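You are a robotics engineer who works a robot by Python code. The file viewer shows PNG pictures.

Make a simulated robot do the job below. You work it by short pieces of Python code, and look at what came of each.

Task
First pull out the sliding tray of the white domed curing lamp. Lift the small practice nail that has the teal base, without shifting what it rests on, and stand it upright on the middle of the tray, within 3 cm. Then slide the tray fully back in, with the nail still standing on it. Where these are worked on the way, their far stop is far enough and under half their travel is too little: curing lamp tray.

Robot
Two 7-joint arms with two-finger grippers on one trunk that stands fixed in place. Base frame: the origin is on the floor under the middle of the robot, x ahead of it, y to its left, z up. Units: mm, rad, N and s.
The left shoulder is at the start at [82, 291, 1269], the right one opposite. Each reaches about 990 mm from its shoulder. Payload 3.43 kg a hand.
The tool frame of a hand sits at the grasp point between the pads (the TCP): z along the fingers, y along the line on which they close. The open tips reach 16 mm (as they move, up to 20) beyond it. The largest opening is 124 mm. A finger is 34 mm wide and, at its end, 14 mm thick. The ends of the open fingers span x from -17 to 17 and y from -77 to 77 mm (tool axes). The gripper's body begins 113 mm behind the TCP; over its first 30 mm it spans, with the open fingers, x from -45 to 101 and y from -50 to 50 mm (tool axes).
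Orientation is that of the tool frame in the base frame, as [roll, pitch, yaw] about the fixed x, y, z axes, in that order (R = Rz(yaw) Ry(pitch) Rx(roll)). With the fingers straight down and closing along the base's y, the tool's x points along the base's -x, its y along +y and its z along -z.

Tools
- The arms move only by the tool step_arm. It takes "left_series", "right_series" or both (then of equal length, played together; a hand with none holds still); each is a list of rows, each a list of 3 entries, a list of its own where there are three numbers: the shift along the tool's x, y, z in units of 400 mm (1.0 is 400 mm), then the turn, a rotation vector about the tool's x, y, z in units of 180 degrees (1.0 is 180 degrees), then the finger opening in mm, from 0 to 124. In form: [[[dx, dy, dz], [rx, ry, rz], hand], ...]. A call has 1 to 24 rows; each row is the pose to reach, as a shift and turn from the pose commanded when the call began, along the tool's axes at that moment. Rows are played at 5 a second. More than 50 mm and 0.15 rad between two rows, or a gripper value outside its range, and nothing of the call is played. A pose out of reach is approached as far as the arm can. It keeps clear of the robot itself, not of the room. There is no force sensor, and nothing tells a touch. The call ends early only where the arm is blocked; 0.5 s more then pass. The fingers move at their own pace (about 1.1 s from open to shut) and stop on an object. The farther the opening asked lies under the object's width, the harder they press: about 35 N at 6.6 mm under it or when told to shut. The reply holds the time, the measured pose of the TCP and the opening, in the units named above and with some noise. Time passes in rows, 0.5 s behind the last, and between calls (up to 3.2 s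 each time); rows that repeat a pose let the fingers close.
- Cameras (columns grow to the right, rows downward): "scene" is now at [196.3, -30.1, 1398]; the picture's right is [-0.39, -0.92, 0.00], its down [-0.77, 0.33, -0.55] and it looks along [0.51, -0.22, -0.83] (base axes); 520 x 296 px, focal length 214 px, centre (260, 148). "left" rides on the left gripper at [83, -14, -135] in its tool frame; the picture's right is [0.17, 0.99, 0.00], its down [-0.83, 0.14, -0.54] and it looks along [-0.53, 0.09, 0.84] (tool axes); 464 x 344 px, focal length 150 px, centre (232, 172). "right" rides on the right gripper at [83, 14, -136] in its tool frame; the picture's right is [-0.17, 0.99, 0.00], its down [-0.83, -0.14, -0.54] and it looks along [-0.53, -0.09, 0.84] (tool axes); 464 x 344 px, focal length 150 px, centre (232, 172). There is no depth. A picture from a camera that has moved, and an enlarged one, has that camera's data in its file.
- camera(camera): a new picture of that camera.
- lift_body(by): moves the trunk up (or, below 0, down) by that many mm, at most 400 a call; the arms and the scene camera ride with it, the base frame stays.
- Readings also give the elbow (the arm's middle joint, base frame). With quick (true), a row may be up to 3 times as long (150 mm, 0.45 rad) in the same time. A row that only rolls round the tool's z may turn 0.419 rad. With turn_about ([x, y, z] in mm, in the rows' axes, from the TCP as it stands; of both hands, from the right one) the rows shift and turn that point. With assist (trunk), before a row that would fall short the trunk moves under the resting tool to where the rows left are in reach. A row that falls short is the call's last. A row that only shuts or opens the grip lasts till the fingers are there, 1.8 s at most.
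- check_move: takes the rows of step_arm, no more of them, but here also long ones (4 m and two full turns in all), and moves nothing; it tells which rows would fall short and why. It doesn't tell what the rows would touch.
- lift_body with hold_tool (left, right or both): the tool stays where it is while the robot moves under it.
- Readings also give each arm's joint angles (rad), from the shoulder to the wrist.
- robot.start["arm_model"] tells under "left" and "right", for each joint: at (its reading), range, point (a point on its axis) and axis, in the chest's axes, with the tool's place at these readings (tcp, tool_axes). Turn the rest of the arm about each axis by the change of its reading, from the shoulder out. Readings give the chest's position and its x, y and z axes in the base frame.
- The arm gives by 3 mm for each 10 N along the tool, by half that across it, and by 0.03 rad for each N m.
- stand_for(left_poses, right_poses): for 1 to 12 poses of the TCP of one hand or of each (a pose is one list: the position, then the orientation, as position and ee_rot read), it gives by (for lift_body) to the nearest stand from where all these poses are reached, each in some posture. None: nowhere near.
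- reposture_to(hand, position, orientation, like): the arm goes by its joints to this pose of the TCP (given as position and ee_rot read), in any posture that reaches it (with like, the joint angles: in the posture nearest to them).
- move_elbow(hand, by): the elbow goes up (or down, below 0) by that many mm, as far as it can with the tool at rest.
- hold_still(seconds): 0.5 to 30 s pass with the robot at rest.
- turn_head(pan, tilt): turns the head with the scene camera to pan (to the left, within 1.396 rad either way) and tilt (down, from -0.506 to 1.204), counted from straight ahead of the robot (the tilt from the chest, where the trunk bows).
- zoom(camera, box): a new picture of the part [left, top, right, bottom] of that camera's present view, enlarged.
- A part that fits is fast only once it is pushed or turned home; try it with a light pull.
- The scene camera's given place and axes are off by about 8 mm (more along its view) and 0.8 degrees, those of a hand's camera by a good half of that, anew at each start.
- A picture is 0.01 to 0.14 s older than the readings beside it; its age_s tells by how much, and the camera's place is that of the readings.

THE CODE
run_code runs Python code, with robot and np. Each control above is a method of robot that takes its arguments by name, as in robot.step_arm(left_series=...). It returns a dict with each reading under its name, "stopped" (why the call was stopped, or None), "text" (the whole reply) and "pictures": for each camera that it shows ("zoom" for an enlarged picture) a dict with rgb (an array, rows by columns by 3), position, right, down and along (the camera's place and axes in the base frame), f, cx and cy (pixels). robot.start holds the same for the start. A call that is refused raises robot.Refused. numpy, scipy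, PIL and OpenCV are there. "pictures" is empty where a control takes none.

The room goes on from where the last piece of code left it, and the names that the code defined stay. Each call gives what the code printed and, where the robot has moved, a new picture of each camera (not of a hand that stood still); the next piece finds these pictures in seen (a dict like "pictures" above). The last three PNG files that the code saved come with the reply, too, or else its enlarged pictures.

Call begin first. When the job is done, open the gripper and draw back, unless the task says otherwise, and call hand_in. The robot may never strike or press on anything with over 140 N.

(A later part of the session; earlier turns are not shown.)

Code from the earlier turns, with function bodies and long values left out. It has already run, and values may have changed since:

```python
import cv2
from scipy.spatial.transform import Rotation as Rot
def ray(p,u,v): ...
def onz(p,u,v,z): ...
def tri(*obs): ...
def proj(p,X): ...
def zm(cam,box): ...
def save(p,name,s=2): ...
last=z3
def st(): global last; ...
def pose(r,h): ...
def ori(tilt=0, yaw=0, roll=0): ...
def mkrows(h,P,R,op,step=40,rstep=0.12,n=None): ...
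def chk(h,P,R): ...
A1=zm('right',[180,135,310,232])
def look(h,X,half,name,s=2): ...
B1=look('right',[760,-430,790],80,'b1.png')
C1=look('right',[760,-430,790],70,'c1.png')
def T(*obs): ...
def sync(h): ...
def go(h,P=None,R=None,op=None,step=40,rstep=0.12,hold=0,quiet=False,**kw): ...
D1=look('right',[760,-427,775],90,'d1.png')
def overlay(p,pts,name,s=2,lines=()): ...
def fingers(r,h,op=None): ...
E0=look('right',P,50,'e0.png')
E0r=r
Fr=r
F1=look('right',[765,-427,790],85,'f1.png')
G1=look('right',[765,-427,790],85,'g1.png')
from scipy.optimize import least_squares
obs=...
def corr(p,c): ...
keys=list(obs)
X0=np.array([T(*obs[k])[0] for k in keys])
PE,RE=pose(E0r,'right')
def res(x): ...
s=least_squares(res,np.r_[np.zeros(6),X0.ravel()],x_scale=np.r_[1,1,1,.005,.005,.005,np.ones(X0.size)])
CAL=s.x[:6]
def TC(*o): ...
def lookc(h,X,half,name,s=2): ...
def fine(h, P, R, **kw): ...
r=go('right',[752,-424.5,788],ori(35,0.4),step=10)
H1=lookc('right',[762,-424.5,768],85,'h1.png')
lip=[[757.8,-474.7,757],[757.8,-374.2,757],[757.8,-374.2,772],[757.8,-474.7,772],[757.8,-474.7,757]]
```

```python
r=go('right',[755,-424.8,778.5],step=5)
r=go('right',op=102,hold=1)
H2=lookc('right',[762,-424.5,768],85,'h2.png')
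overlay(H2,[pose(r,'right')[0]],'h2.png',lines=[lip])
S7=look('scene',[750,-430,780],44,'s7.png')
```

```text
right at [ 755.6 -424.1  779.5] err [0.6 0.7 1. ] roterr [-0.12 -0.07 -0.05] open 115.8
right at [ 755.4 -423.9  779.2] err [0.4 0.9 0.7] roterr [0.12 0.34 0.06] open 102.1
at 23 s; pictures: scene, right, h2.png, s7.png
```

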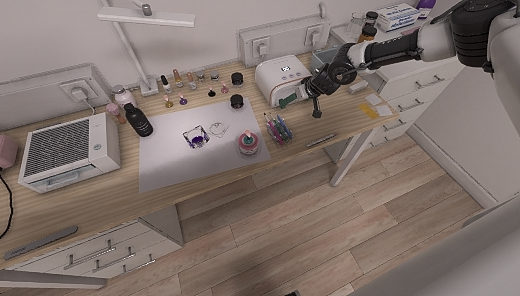

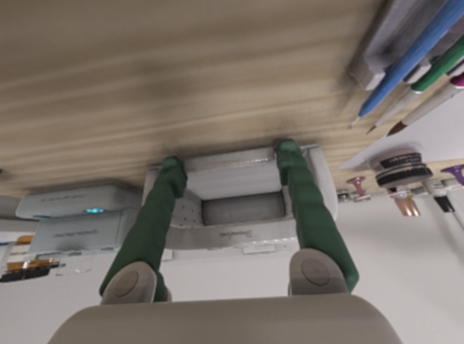

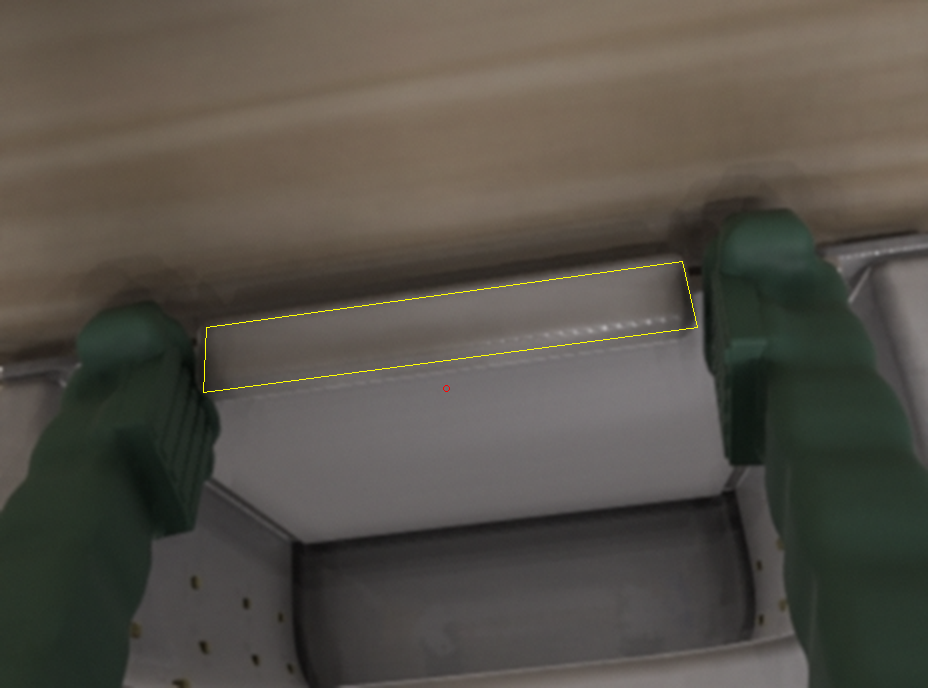

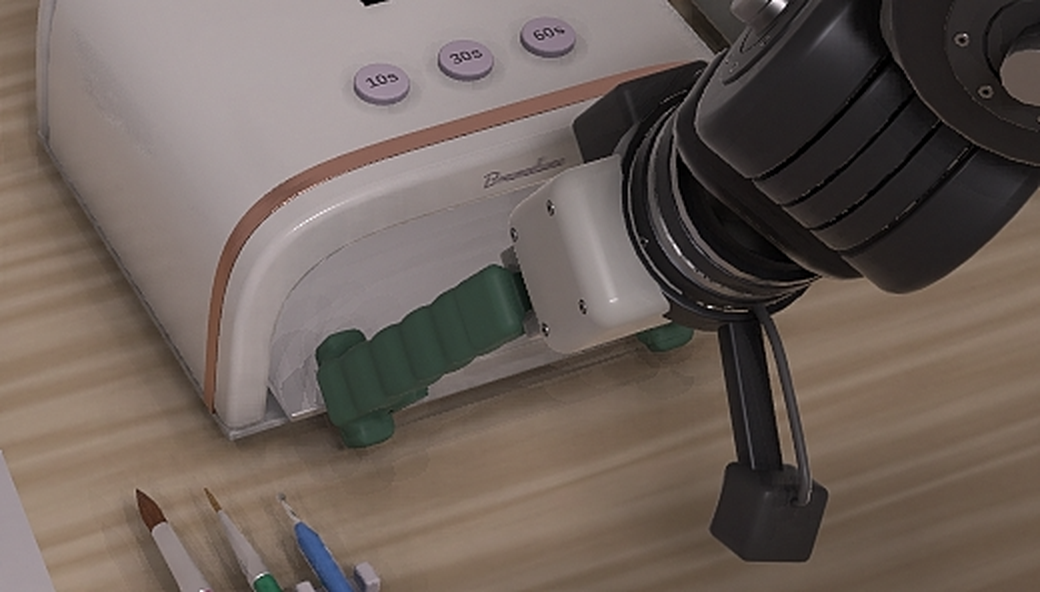

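```python
r=go('right',[755,-425.9,778.5],step=5)
r=go('right',op=96,hold=2)
H3=lookc('right',[762,-424.5,768],85,'h3.png')
r=go('right',[735,-426.05,778.5],step=4)
H4=lookc('right',[742,-424.5,768],85,'h4.png')
S8=look('scene',[750,-430,780],44,'s8.png')
```

```text
right at [ 754.3 -425.3  779.4] err [-0.7  0.6  0.9] roterr [0.12 0.34 0.06] open 102.1
right at [ 755.8 -424.9  779.1] err [0.8 1.  0.6] roterr [0.07 0.11 0.09] open 100.0
right at [ 735.5 -425.5  778.5] err [0.5 0.6 0. ] roterr [0.07 0.11 0.09] open 100.0
at 26 s; pictures: scene, right, h3.png, h4.png, s8.png
```

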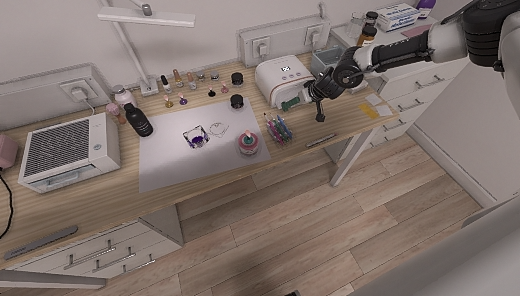

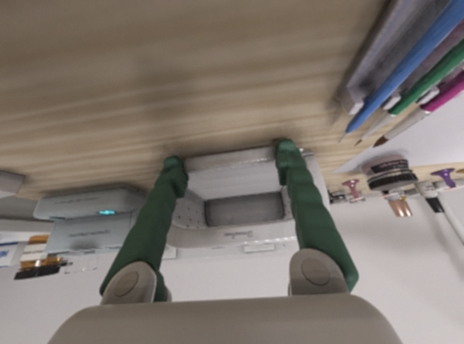

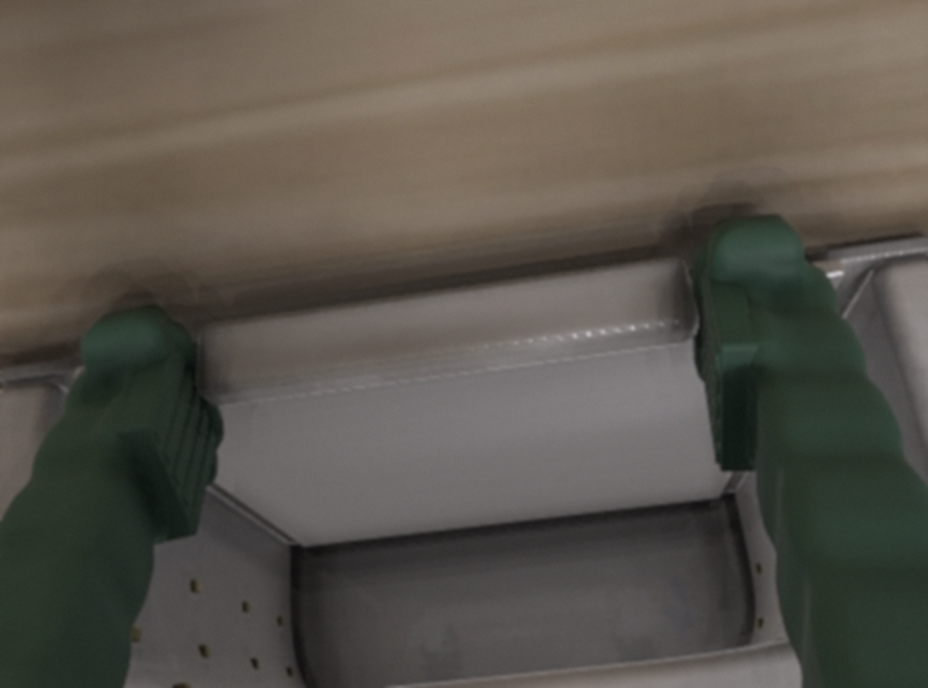

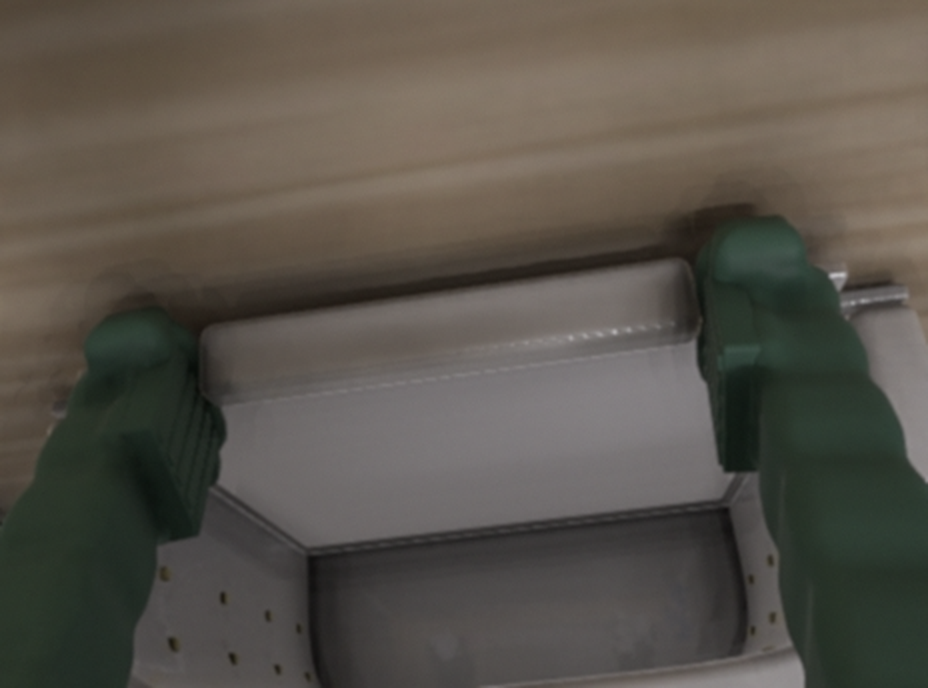

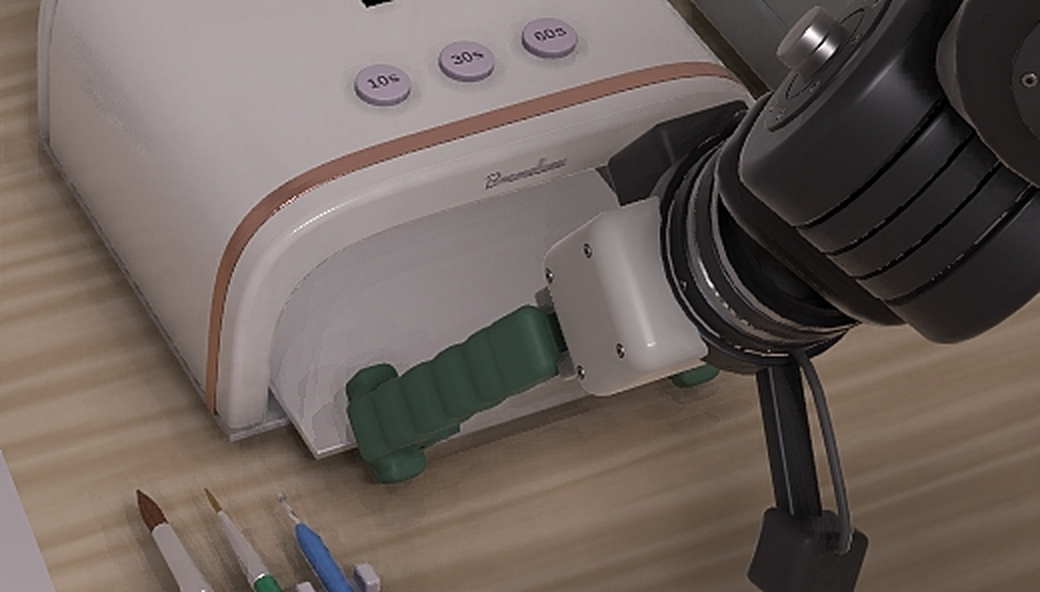

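```python
W=corr(seen['right'],CAL)
print('holder',onz(W,337,100,752),onz(W,350,113,765),onz(W,386,0,752),'blue tip',onz(W,340,142,770))
def gray(p): return cv2.cvtColor(p['rgb'],cv2.COLOR_RGB2GRAY).astype(np.float32)
def shift(p0,p1,box):
    l,t,r_,b=box;g0=gray(p0)[t:b,l:r_];m=cv2.matchTemplate(gray(p1),g0,cv2.TM_CCOEFF_NORMED)
    _,mx,_,loc=cv2.minMaxLoc(m);return (loc[0]-l,loc[1]-t),round(mx,2)
def lampcheck(p1):
    # lamp's place from the buttons, in base mm
    (du,dv),mx=shift(S8,p1,(170,5,295,58))
    return (onz(p1,233+du,30+dv,854)-onz(S8,233,30,854)).round(1),mx
def pull(x):
    r=go('right',[x,-425.9-(755-x)*0.007,778.5],step=4)
    s=look('scene',[750,-430,780],44,'s.png');print(' lamp',lampcheck(s))
    h=lookc('right',[x+7,-424.5,768],85,'h.png');print(' grip',shift(H4,h,(120,120,330,205)))
    return r
for x in (715,695,680): r=pull(x)
```

```text
holder [ 688.36641766 -328.63514584  752.        ] [ 690.143132   -322.75379089  765.        ] [ 631.98910648 -334.73670385  752.        ] blue tip [ 724.1902871  -314.81604084  770.        ]
right at [ 716.9 -426.2  780.8] err [ 1.9 -0.   2.3] roterr [0.02 0.45 0.23] open 100.0
 lamp (array([-0. , -0.1,  0. ]), 0.84)
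 grip ((-6, -1), 0.99)
right at [ 694.9 -425.7  780.2] err [-0.1  0.6  1.7] roterr [0.12 0.11 0.12] open 100.0
 lamp (array([ 0.4, -0.6,  0. ]), 0.92)
 grip ((-6, -1), 0.99)
right at [ 680.5 -426.8  779.4] err [ 0.5 -0.4  0.9] roterr [0.07 0.16 0.14] open 100.0
 lamp (array([ 0.7, -0.6,  0. ]), 0.92)
 grip ((-7, 2), 0.97)
at 31 s; pictures: scene, right, s.png, h.png
```

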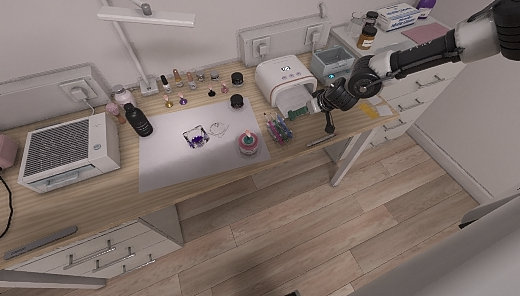

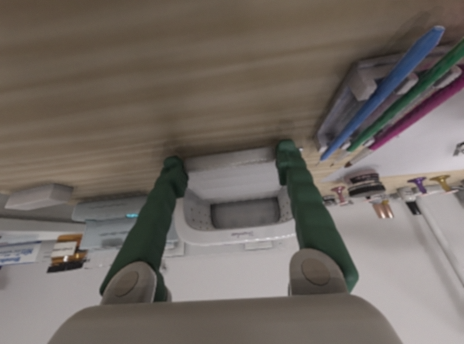

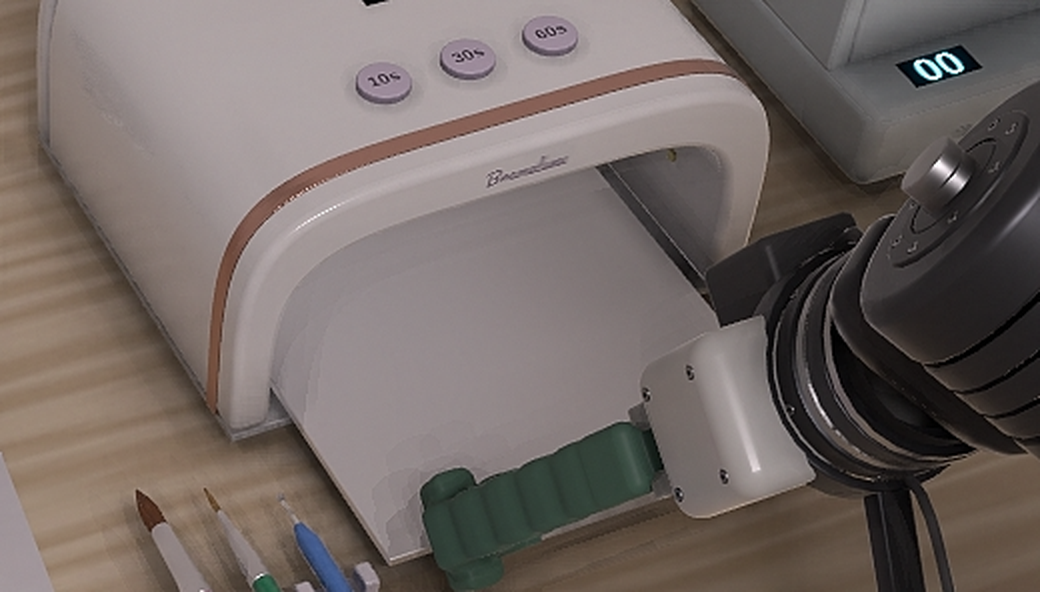

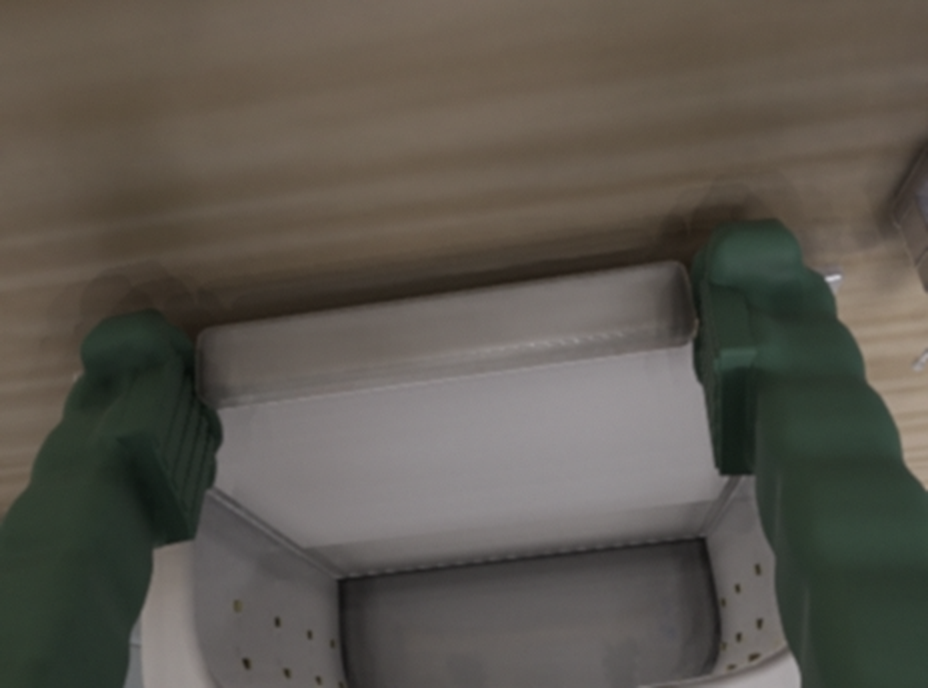

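```python
BOX=[150,95,320,221]
Href=zm('right',BOX)
def pull(x):
    r=go('right',[x,-425.9-(755-x)*0.007,778.5],step=3)
    s=look('scene',[750,-430,780],44,'s.png');lc=lampcheck(s)
    h=zm('right',BOX);save(h,'h.png');g=shift(Href,h,(130,115,320,200))
    print('   lamp',lc,'grip',g)
    return r,lc[0],g[0]
for x in (672,664,656,648,640,632):
    r,l,g=pull(x)
    if r['stopped'] or l[0]<-1.5 or abs(g[1])>1 or r['right_position'][0]-x>2.5: break
```

```text
right at [ 672.3 -425.8  779.7] err [0.3 0.7 1.2] roterr [0.07 0.16 0.03] open 100.0
   lamp (array([ 0.4, -0.6,  0. ]), 0.92) grip ((0, 0), 0.99)
right at [ 666.4 -425.8  780.6] err [2.4 0.7 2.1] roterr [0.07 0.16 0.03] open 100.0
   lamp (array([-0.5, -0.8,  0. ]), 0.82) grip ((-1, 0), 0.99)
right at [ 656.2 -425.1  780. ] err [0.2 1.5 1.5] roterr [0.12 0.05 0.01] open 100.0
   lamp (array([-0.8, -0.6,  0. ]), 0.93) grip ((-9, 1), 0.97)
right at [ 648.1 -425.9  780. ] err [0.1 0.7 1.5] roterr [0.12 0.22 0.01] open 100.0
   lamp (array([-0.6, -0.6,  0. ]), 0.86) grip ((-15, 2), 0.97)
at 35 s; pictures: scene, right, s.png, h.png
```

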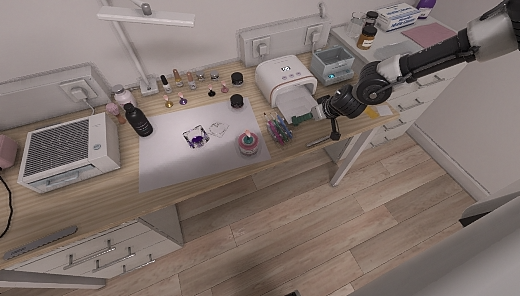

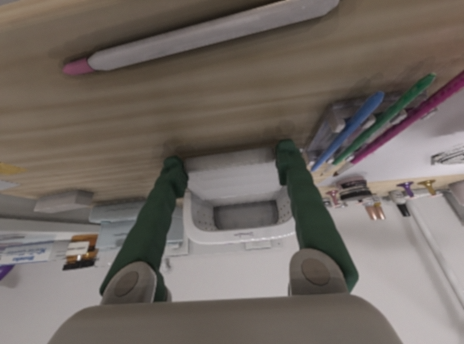

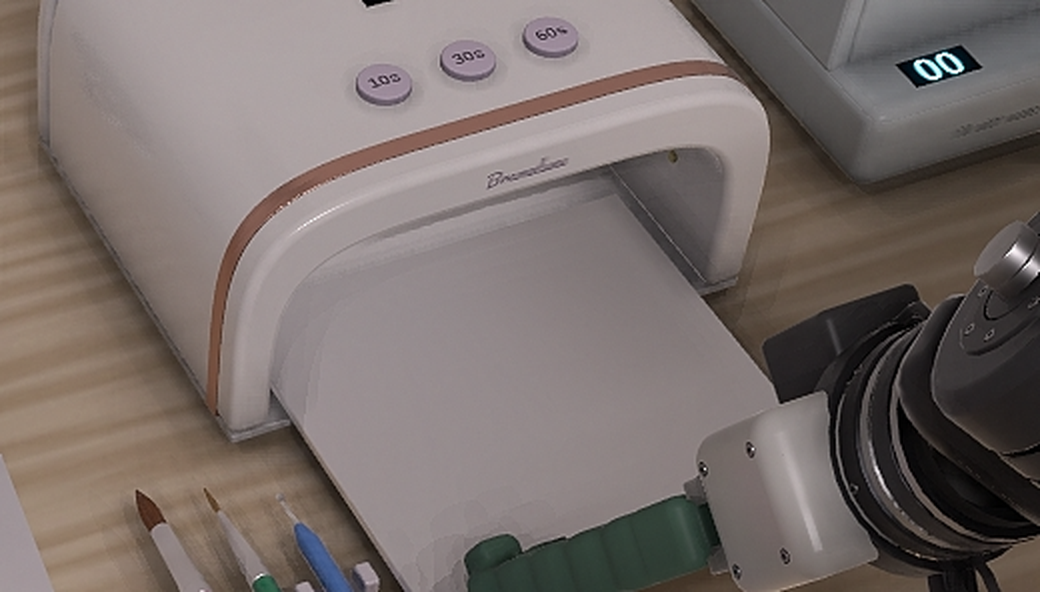

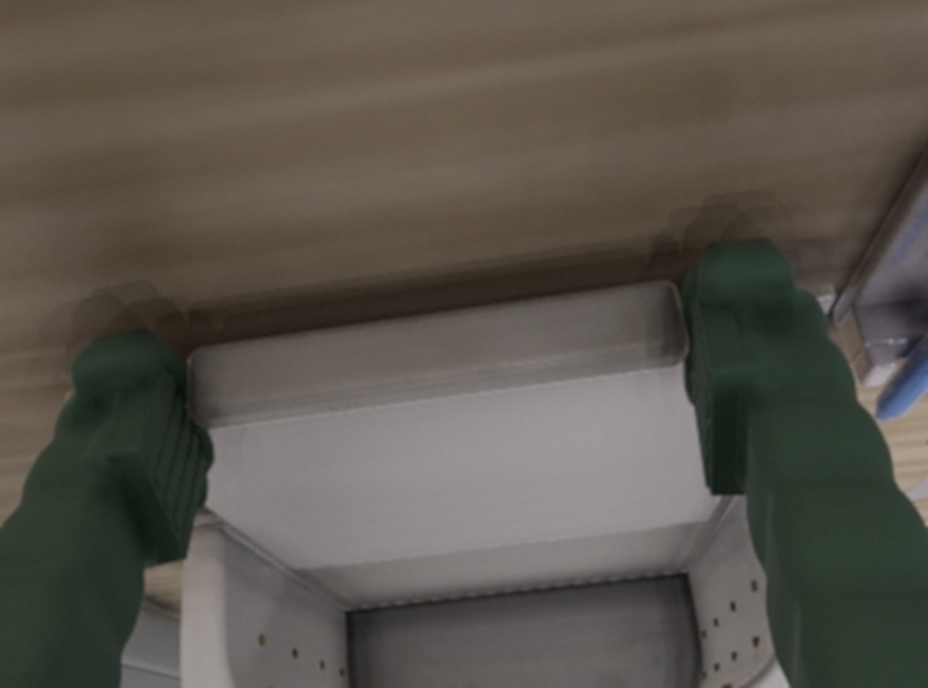

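```python
K1=zm('right',[285,85,385,185]);save(K1,'k1.png')
K2=look('scene',[670,-370,760],44,'k2.png')
Href=zm('right',BOX)
```

```text
at 35 s; pictures: k1.png, k2.png
```

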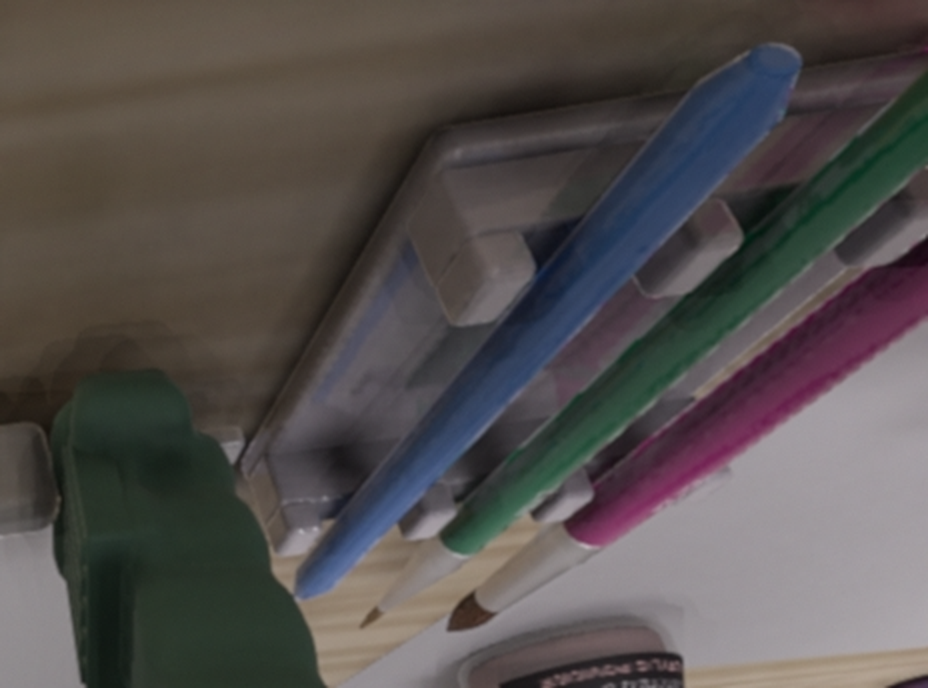

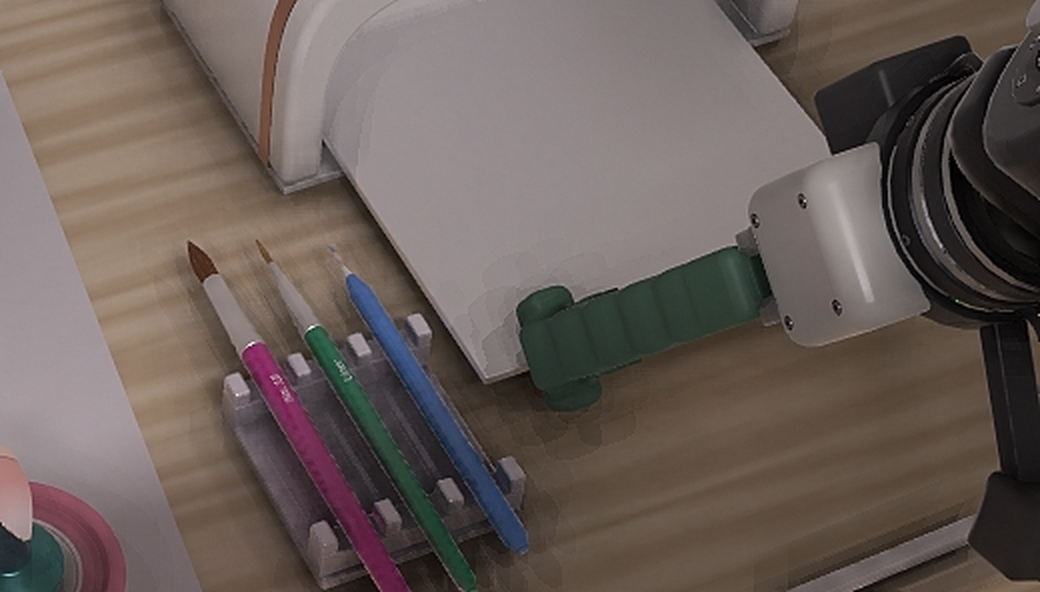

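```python
hc=corr(Href,CAL)
print('tray back',onz(hc,293/2,569/2,760),onz(hc,708/2,523/2,760))
def vshift(p0,p1,box):
    l,t,r_,b=box;g0=gray(p0)[t:b,l:r_];m=cv2.matchTemplate(gray(p1)[t-20:b+20,l:r_],g0,cv2.TM_CCOEFF_NORMED)[:,0]
    return int(m.argmax()-20),round(float(m.max()),2)
def pull(x):
    r=go('right',[x,-425.9-(755-x)*0.007,778.5],step=3)
    s=look('scene',[750,-430,780],44,'s.png');lc=lampcheck(s)
    h=zm('right',BOX);save(h,'h.png');g=vshift(Href,h,(130,135,320,215))
    print('   lamp',lc,'grip',g)
    return r,lc[0],g[0]
for x in (642,636,630,624,618,612):
    r,l,g=pull(x)
    if r['stopped'] or l[0]<-2 or abs(g)>1 or r['right_position'][0]-x>3: break
```

```text
tray back [ 836.42299573 -512.44946837  760.        ] [ 838.13298299 -338.50389683  760.        ]
right at [ 641.9 -425.3  779.7] err [-0.1  1.4  1.2] roterr [0.12 0.22 0.01] open 100.0
   lamp (array([ 0.2, -1. ,  0. ]), 0.86) grip (0, 1.0)
right at [ 637.9 -425.4  780.6] err [1.9 1.3 2.1] roterr [0.12 0.11 0.06] open 100.0
   lamp (array([ 0. , -0.7,  0. ]), 0.85) grip (0, 1.0)
right at [ 632.  -426.5  779.9] err [2.  0.3 1.4] roterr [ 0.03  0.05 -0.  ] open 100.0
   lamp (array([-7.1, -0.9,  0. ]), 0.94) grip (0, 1.0)
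at 38 s; pictures: scene, right, s.png, h.png
```

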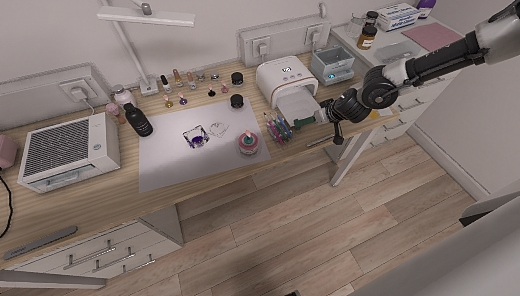

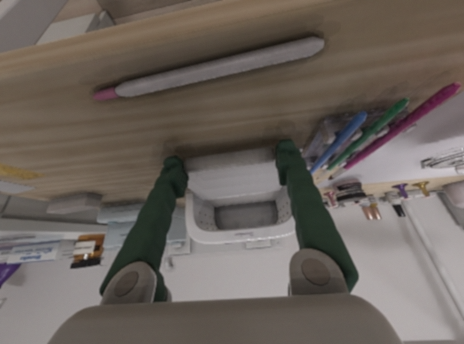

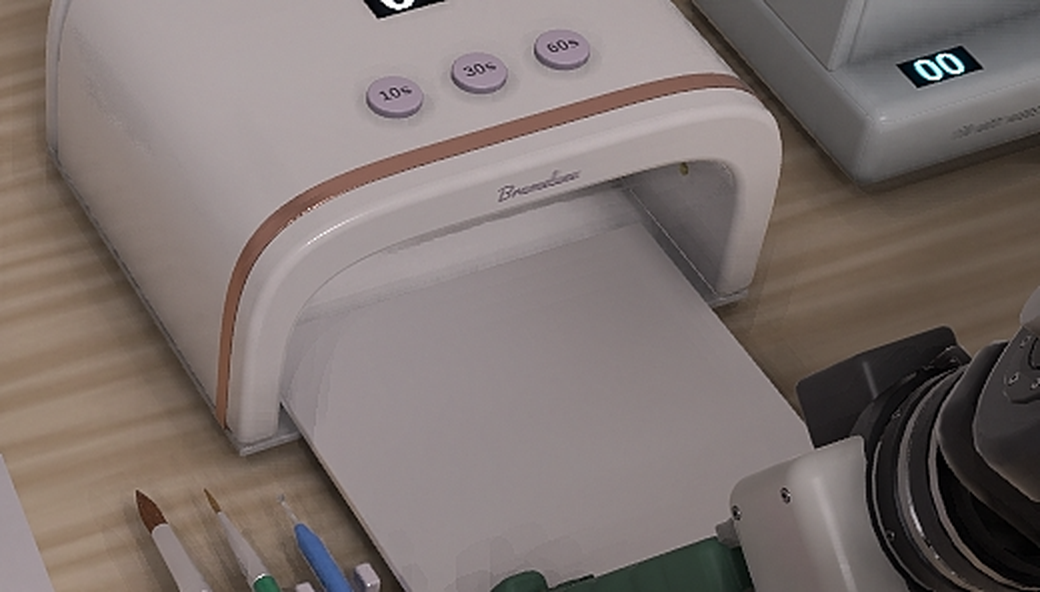

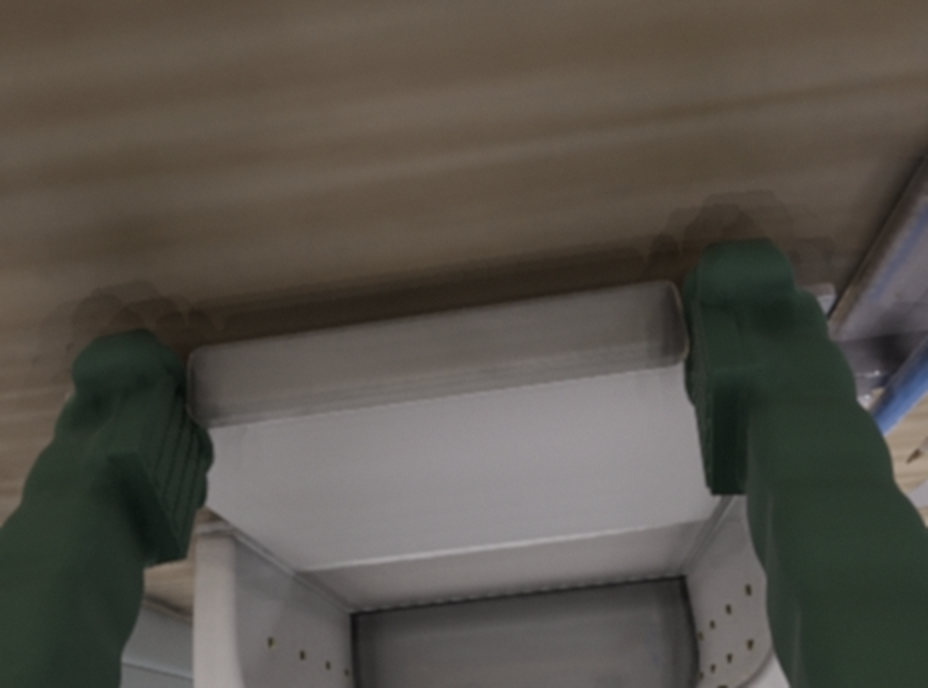

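```python
r=go('right',op=114,hold=1)
r=go('right',[628,-426.5,830],step=12)
M1=lookc('right',[730,-425,760],110,'m1.png')
r=go('right',[660,-426.5,900],ori(15))
M2=lookc('right',[730,-425,760],100,'m2.png')
print(r['right_joint angles'])
```

```text
right at [ 630.4 -426.7  781. ] err [0.4 0.1 2.5] roterr [0.12 0.05 0.06] open 114.1
right at [ 627.2 -425.3  831. ] err [-0.8  1.2  1. ] roterr [ 0.03  0.05 -0.  ] open 114.1
right at [ 661.  -425.8  901.3] err [1.  0.7 1.3] roterr [ 0.2  -0.13 -0.15] open 114.1
[-0.684, 2.386, 0.723, 1.604, -0.796, 0.061, 2.41]
at 42 s; pictures: scene, right, m1.png, m2.png
```

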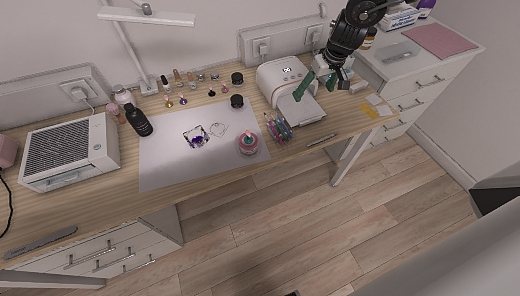

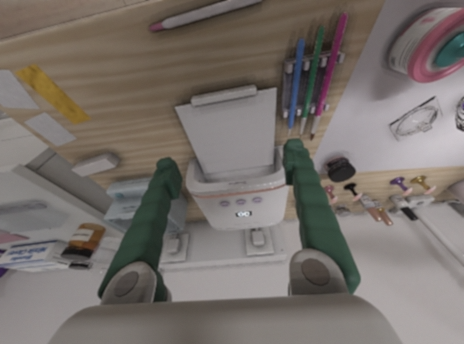

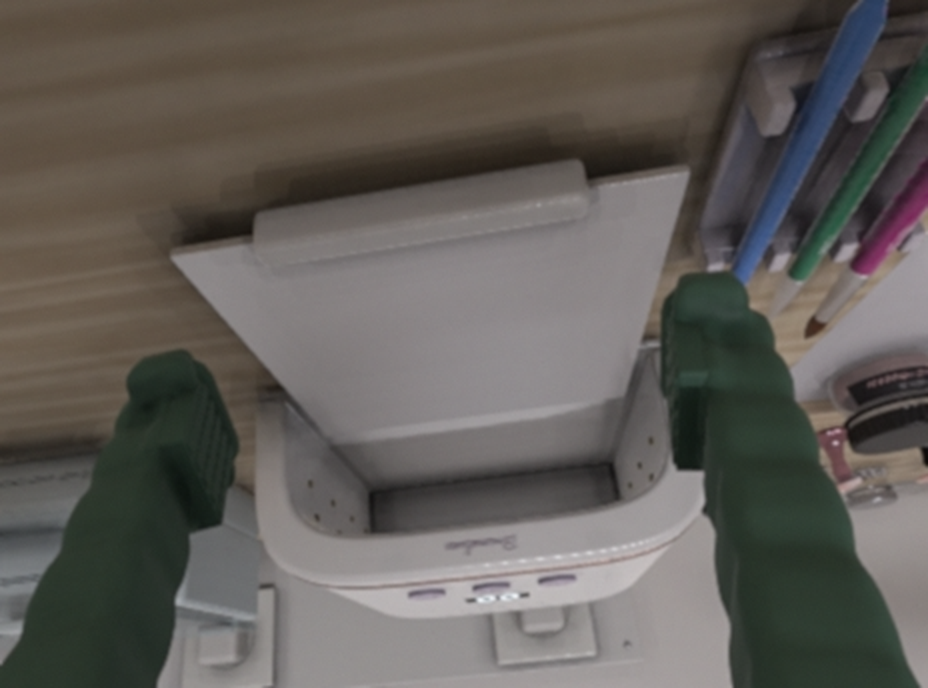

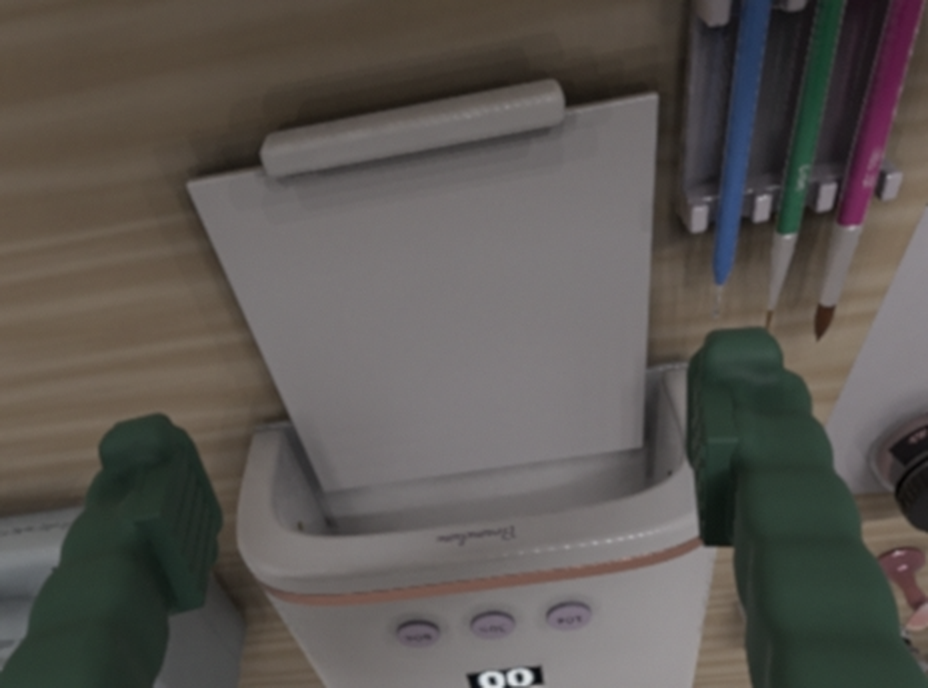

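```python
cs=[T((M1,172,257),(M2,188,186)),T((M1,690,171),(M2,657,95)),T((M1,334,446),(M2,325,492)),T((M1,625,398),(M2,642,446))]
for c in cs:print(c)
print('mid',np.mean([c[0] for c in cs],0))
print([onz(M2,u/2,v/2,760).round(1) for u,v in((188,186),(657,95),(325,492),(642,446))])
print('B',T((M1,509,543),(M2,509,533)),'base-',T((M1,258,400),(M2,251,432)))
for t,y in((15,0),(30,0),(45,0),(15,25),(30,25),(45,25),(30,45)):
    print(t,y,end=' ');chk('right',[615,-160,830],ori(t,y))
```

```text
(array([ 641.5, -509.7,  760.2]), [0.5, 0.5])
(array([ 639.8, -344. ,  760.5]), [0.0, 0.0])
(array([ 796.3, -503.8,  772.8]), [1.4, 1.4])
(array([ 803.6, -343.9,  763.6]), [0.1, 0.1])
mid [ 720.3   -425.35   764.275]
[array([ 641.4, -510.3,  760. ]), array([ 640. , -343.9,  760. ]), array([ 809.6, -510.5,  760. ]), array([ 807.4, -342.9,  760. ])]
B (array([ 760.6, -413.7,  841.9]), [0.3, 0.3]) base- (array([ 765.5, -534.3,  754.3]), [1.4, 1.4])
15 0 right hand would fall short: row 3, 4 (row 3: joint 1, 2 at its end (1 is at the shoulder); short by 12.0 mm and 0.0 rad; another posture of the arm reaches the last pose; with assist the robot looks for a place from which the rows are in reach)
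30 0 right hand would fall short: row 4 (row 4: joint 1, 2 at its end (1 is at the shoulder); short by 59.0 mm and 0.052 rad; another posture of the arm reaches the last pose; with assist the robot looks for a place from which the rows are in reach)
45 0 right hand would fall short: row 4 (row 4: joint 1, 2 at its end (1 is at the shoulder); short by 52.0 mm and 0.105 rad; another posture of the arm reaches the last pose; with assist the robot looks for a place from which the rows are in reach)
15 25 right hand would fall short: row 4 (row 4: joint 1, 2 at its end (1 is at the shoulder); short by 53.0 mm and 0.087 rad; another posture of the arm reaches the last pose; with assist the robot looks for a place from which the rows are in reach)
30 25 every row is in reach
45 25 every row is in reach
30 45 every row is in reach
at 42 s; pictures: scene
```

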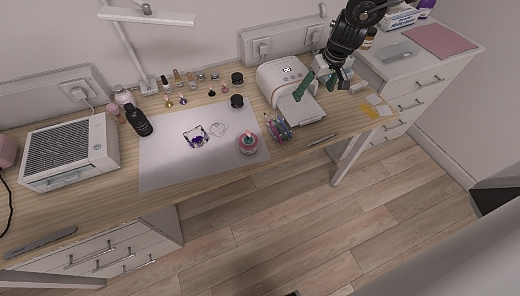

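```python
r=go('right',[600,-300,920],ori(35,35),op=90)
r=go('right',[590,-185,890],ori(35,40))
print(r['right_joint angles'])
N1=lookc('right',[615,-160,815],45,'n1.png')
r=go('right',[560,-195,850],ori(55,35))
print(r['right_joint angles'])
N2=lookc('right',[615,-160,815],45,'n2.png')
```

```text
right at [ 599.5 -299.1  921.9] err [-0.5  0.9  1.9] roterr [ 0.15  0.16 -0.15] open 89.8
right at [ 591.1 -184.1  892.3] err [1.1 0.9 2.3] roterr [ 0.02  0.16 -0.06] open 89.8
[-0.791, 2.452, 0.773, 2.047, -0.368, -0.372, 1.995]
right at [ 560.  -193.   853.2] err [0.  2.  3.2] roterr [-0.08  0.5   0.18] open 89.8
[-1.159, 2.262, 0.714, 2.115, 0.391, -0.607, 1.367]
at 46 s; pictures: scene, right, n1.png, n2.png
```

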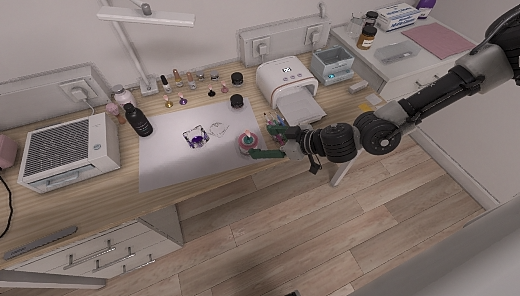

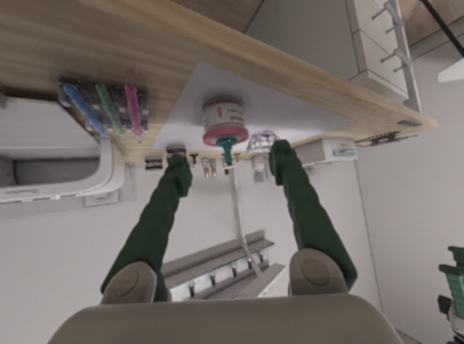

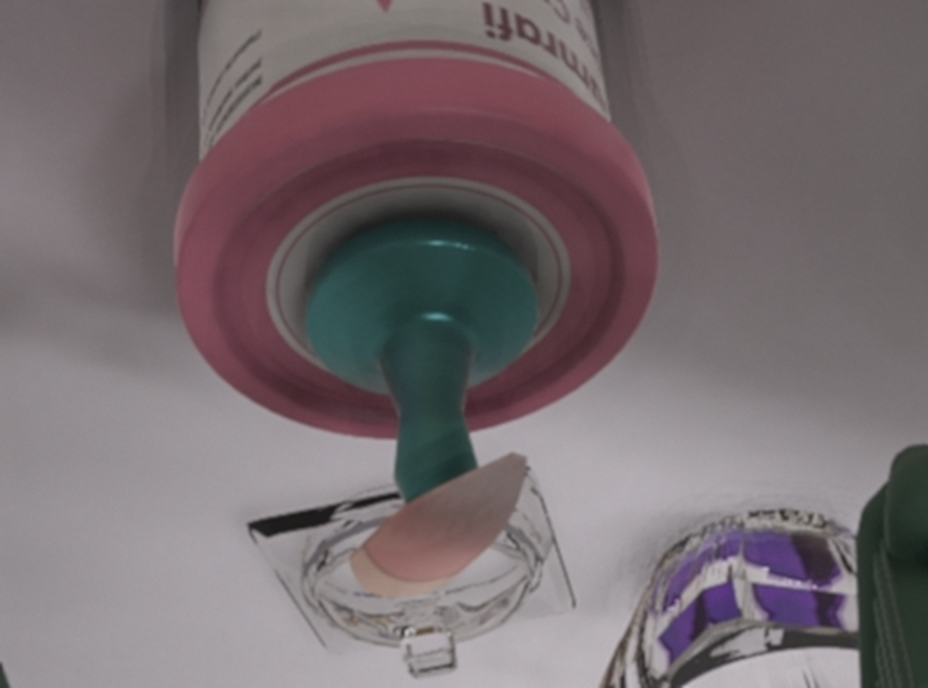

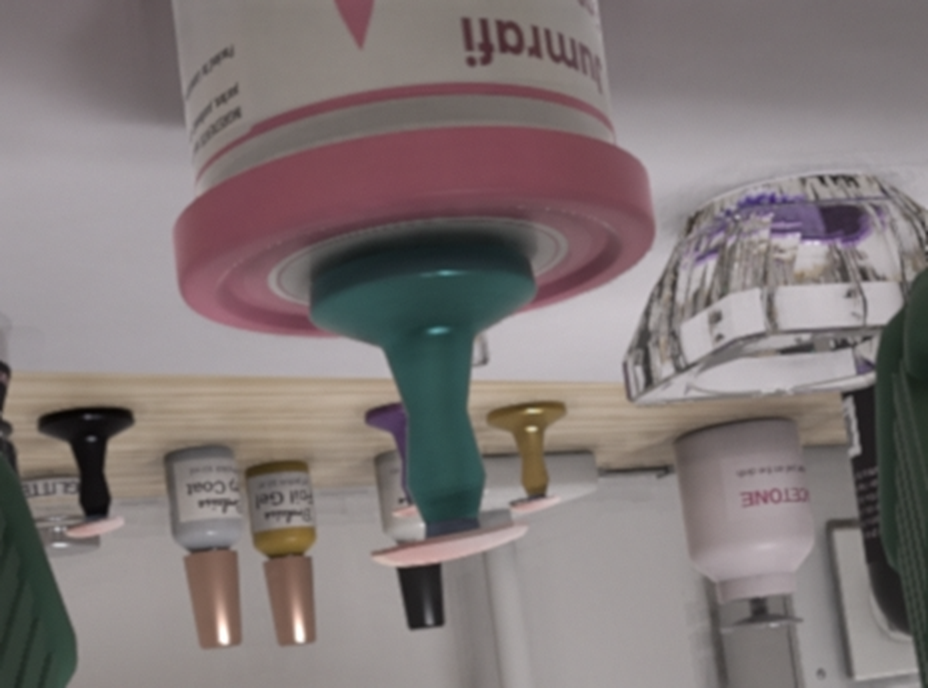

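```python
def wid(p,X,a,b):
    d=(np.array(X)-p['position'])@p['along'];return round(np.hypot(a[0]-b[0],a[1]-b[1])/2*d/p['f'],1)
for nm,a1,b1,a2,b2 in(('rim',(307,320),(539,306),(311,303),(535,283)),('junction',(381,356),(471,348),(383,346),(474,338)),('waist',(398,418),(464,412),(404,405),(467,400)),('bulge',(394,476),(477,466),(409,482),(484,473)),('lid',(176,270),(658,240),(177,262),(655,215))):
    X,e=T((N1,*np.mean([a1,b1],0)),(N2,*np.mean([a2,b2],0)));print(nm,X,e,wid(N1,X,a1,b1),wid(N2,X,a2,b2))
print('tip',T((N1,520,458),(N2,527,529)),'back',T((N1,368,585),(N2,374,556)))
def circ(c,rad,z): return [[c[0]+rad*np.cos(a),c[1]+rad*np.sin(a),z] for a in np.linspace(0,2*np.pi,40)]
```

```text
rim [ 618.8 -160.1  804.5] [0.2, 0.2] 34.3 33.5
junction [ 618.4 -160.5  812. ] [0.2, 0.2] 13.1 13.5
waist [ 621.4 -158.7  820.5] [0.0, 0.0] 9.6 9.5
bulge [ 618.7 -160.3  832.3] [0.3, 0.3] 11.7 11.2
lid [ 615.3 -162.3  797.4] [0.4, 0.4] 71.0 70.4
tip (array([ 598.4, -160.5,  843.1]), [0.6, 0.6]) back (array([ 637. , -163.3,  841.4]), [1.1, 1.1])
at 46 s; pictures: none, as the robot has not moved
```

```python
AM=robot.start['arm_model']['right']
def fk(q,r=None):
    r=r or last
    Rm=np.eye(3);t=np.zeros(3);pts=[]
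    for i in range(7):
        a=np.array(AM['axis'][i]);p=np.array(AM['point'][i]);pts.append(Rm@p+t)
        Ri=Rot.from_rotvec(a/np.linalg.norm(a)*(q[i]-AM['at'][i])).as_matrix()
        t=t+Rm@(p-Ri@p);Rm=Rm@Ri
    C=np.array(r['chest axes']).T;c=np.array(r['chest position'])
    return C@(Rm@AM['tcp']+t)+c,Rot.from_matrix(C@Rm@np.array(AM['tool_axes']).T),[C@p+c for p in pts]
p,R,pts=fk(last['right_joint angles']);print(p,R.as_euler('xyz'),last['right_position'],last['right_ee_rot'],pts[3],last['right_elbow'])
lo,hi=np.array(AM['range']).T
def iks(P,R,n=40,seed=0):
    rng=np.random.default_rng(seed);out=[]
    for i in range(n):
        q0=rng.uniform(lo,hi)
        def f(q):
            p,Rq,_=fk(q);return np.r_[p-P,300*(Rq*R.inv()).as_rotvec(),3*((q-(lo+hi)/2)/((hi-lo)/2))**4]
        s=least_squares(f,q0,bounds=(lo,hi),max_nfev=60)
        if np.linalg.norm(s.fun[:6])<2 and not any(np.abs(s.x-o).max()<0.15 for o in out): out.append(s.x)
    return out
for P,R in (([612,-160,832],ori(30,0)),([612,-160,832],ori(20,0)),([718,-427,793],ori(30,0))):
    print(P)
    for q in iks(np.array(P,float),R,15): print('  ',q.round(2),fk(q)[2][3].round(0),'margin',np.minimum(q-lo,hi-q).min().round(2))
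```

```text
[ 560.25301888 -193.15976199  852.23649038] [ 3.13339363  0.9546313  -2.53480537] [560.0, -193.0, 853.2] [3.135, 0.952, -2.533] [ 339.85975729 -573.28147011 1218.85124402] [343.6, -573.2, 1220.7]
[612, -160, 832]
   [ 1.84  0.47 -1.71  1.82 -1.22 -0.77  2.83] [ 428. -436. 1180.] margin 0.18
   [ 0.8   0.18 -0.59  1.89  0.35 -1.6   0.26] [ 217. -340.  910.] margin 0.4
[612, -160, 832]
   [ 1.96  0.43 -1.8   1.72 -1.2  -0.48  2.82] [ 442. -421. 1217.] margin 0.18
[718, -427, 793]
   [ 1.46  0.86 -1.15  1.39 -0.86 -0.53  1.74] [ 312. -562. 1119.] margin 0.61
   [ 1.9  -0.33  1.89  1.38  0.88 -0.54 -2.53] [ 448. -194. 1192.] margin 0.07
   [-1.01  2.4   0.77  1.45 -0.42 -0.23  2.29] [ 381. -534. 1262.] margin 0.15
   [ 1.23  0.76 -0.71  1.36 -0.97 -0.68  1.53] [ 293. -541. 1065.] margin 0.5
at 46 s; pictures: none, as the robot has not moved
```

```python
r=go('right',[520,-260,930],ori(40,30))
r=go('right',[520,-400,1040],ori(30,0))
print(r['right_joint angles'])
def ik_near(P,R,q0):
    def f(q):
        p,Rq,_=fk(q);return np.r_[p-P,300*(Rq*R.inv()).as_rotvec(),1.0*(q-q0)]
    s=least_squares(f,np.clip(q0,lo+.01,hi-.01),bounds=(lo,hi));return s.x,np.linalg.norm(s.fun[:6])
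q,e=ik_near(np.array([560,-330,1000.]),ori(30,0),np.array([1.6,0.6,-1.2,1.8,-1.0,-0.7,2.0]));print(q.round(2),e,fk(q)[2][3])
try:
    r=robot.reposture_to(hand='right',position=[560,-330,1000],orientation=list(map(float,ori(30,0).as_euler('xyz'))),like=list(map(float,q)));last=r
    print(r['text']);sync('right')
except robot.Refused as ex: print('refused',ex)
```

```text
right at [ 520.4 -259.3  930.2] err [0.4 0.7 0.2] roterr [ 0.29 -0.02  0.15] open 89.8
right at [ 519.4 -400.  1042.8] err [-0.6  0.   2.8] roterr [ 0.33 -0.2  -0.07] open 89.8
[-0.058, 2.096, 0.517, 2.375, -0.941, -0.257, 2.693]
[ 2.09  0.99 -1.5   2.27 -1.47 -0.44  2.82] 0.0142009727194045 [ 320.16576431 -594.73247915 1273.95944259]
time_s: 55.9
left_position: [508.5, 412.1, 1144.1]
left_ee_rot: [3.141, 0.0, 3.141]
left_opening: 124.1
left_joint angles: [-0.089, 2.337, 0.744, 1.899, -1.339, 0.571, 2.459]
left_elbow: [259.7, 553.6, 1495.5]
right_position: [560.1, -328.4, 998.5]
right_ee_rot: [3.137, 0.524, 3.139]
right_opening: 89.8
right_joint angles: [2.211, 0.986, -1.681, 2.265, -1.363, -0.442, 2.819]
right_elbow: [319.8, -592.1, 1303.4]
trunk travel left (down, up): [-425.0, 166.0]
chest position: [63.6, -0.3, 1282.7]
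chest axes: [[0.8744, -0.0001, -0.4853], [0.0, 1.0, -0.0002], [0.4853, 0.0002, 0.8744]]
head pan, tilt: [-0.405, 0.988]
at 56 s; pictures: scene, right
```

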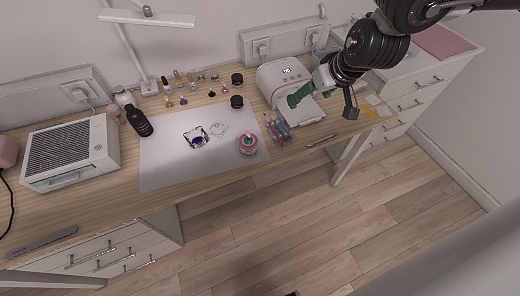

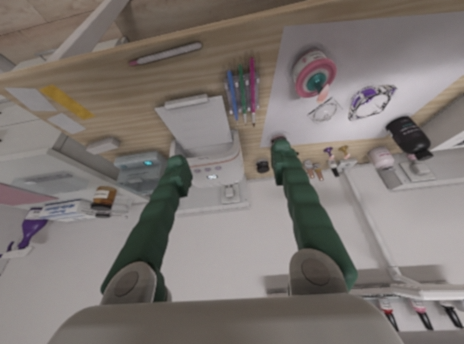

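```python
for t,y in((25,0),(25,-4),(20,0),(30,0)):
    print(t,y,end=' ');chk('right',[612,-160,838],ori(t,y))
r=go('right',[590,-161,900],ori(25,0),op=45)
print(r['right_joint angles'])
N3=lookc('right',[618,-160,820],42,'n3.png')
ax=[618.7,-160.3]
stand=[circ(ax,17,804.5),circ(ax,5.7,832),[[598.4,-160.5,843.1],[637,-163.3,841.4]]]
overlay(N3,[],'n3.png',lines=stand)
```

```text
25 0 every row is in reach
25 -4 every row is in reach
20 0 every row is in reach
30 0 every row is in reach
right at [ 588.3 -163.2  901.1] err [-1.7 -2.2  1.1] roterr [-0.24  0.13 -0.02] open 44.8
[1.993, 0.464, -1.681, 1.93, -1.412, -0.559, 3.018]
at 57 s; pictures: scene, right, n3.png
```

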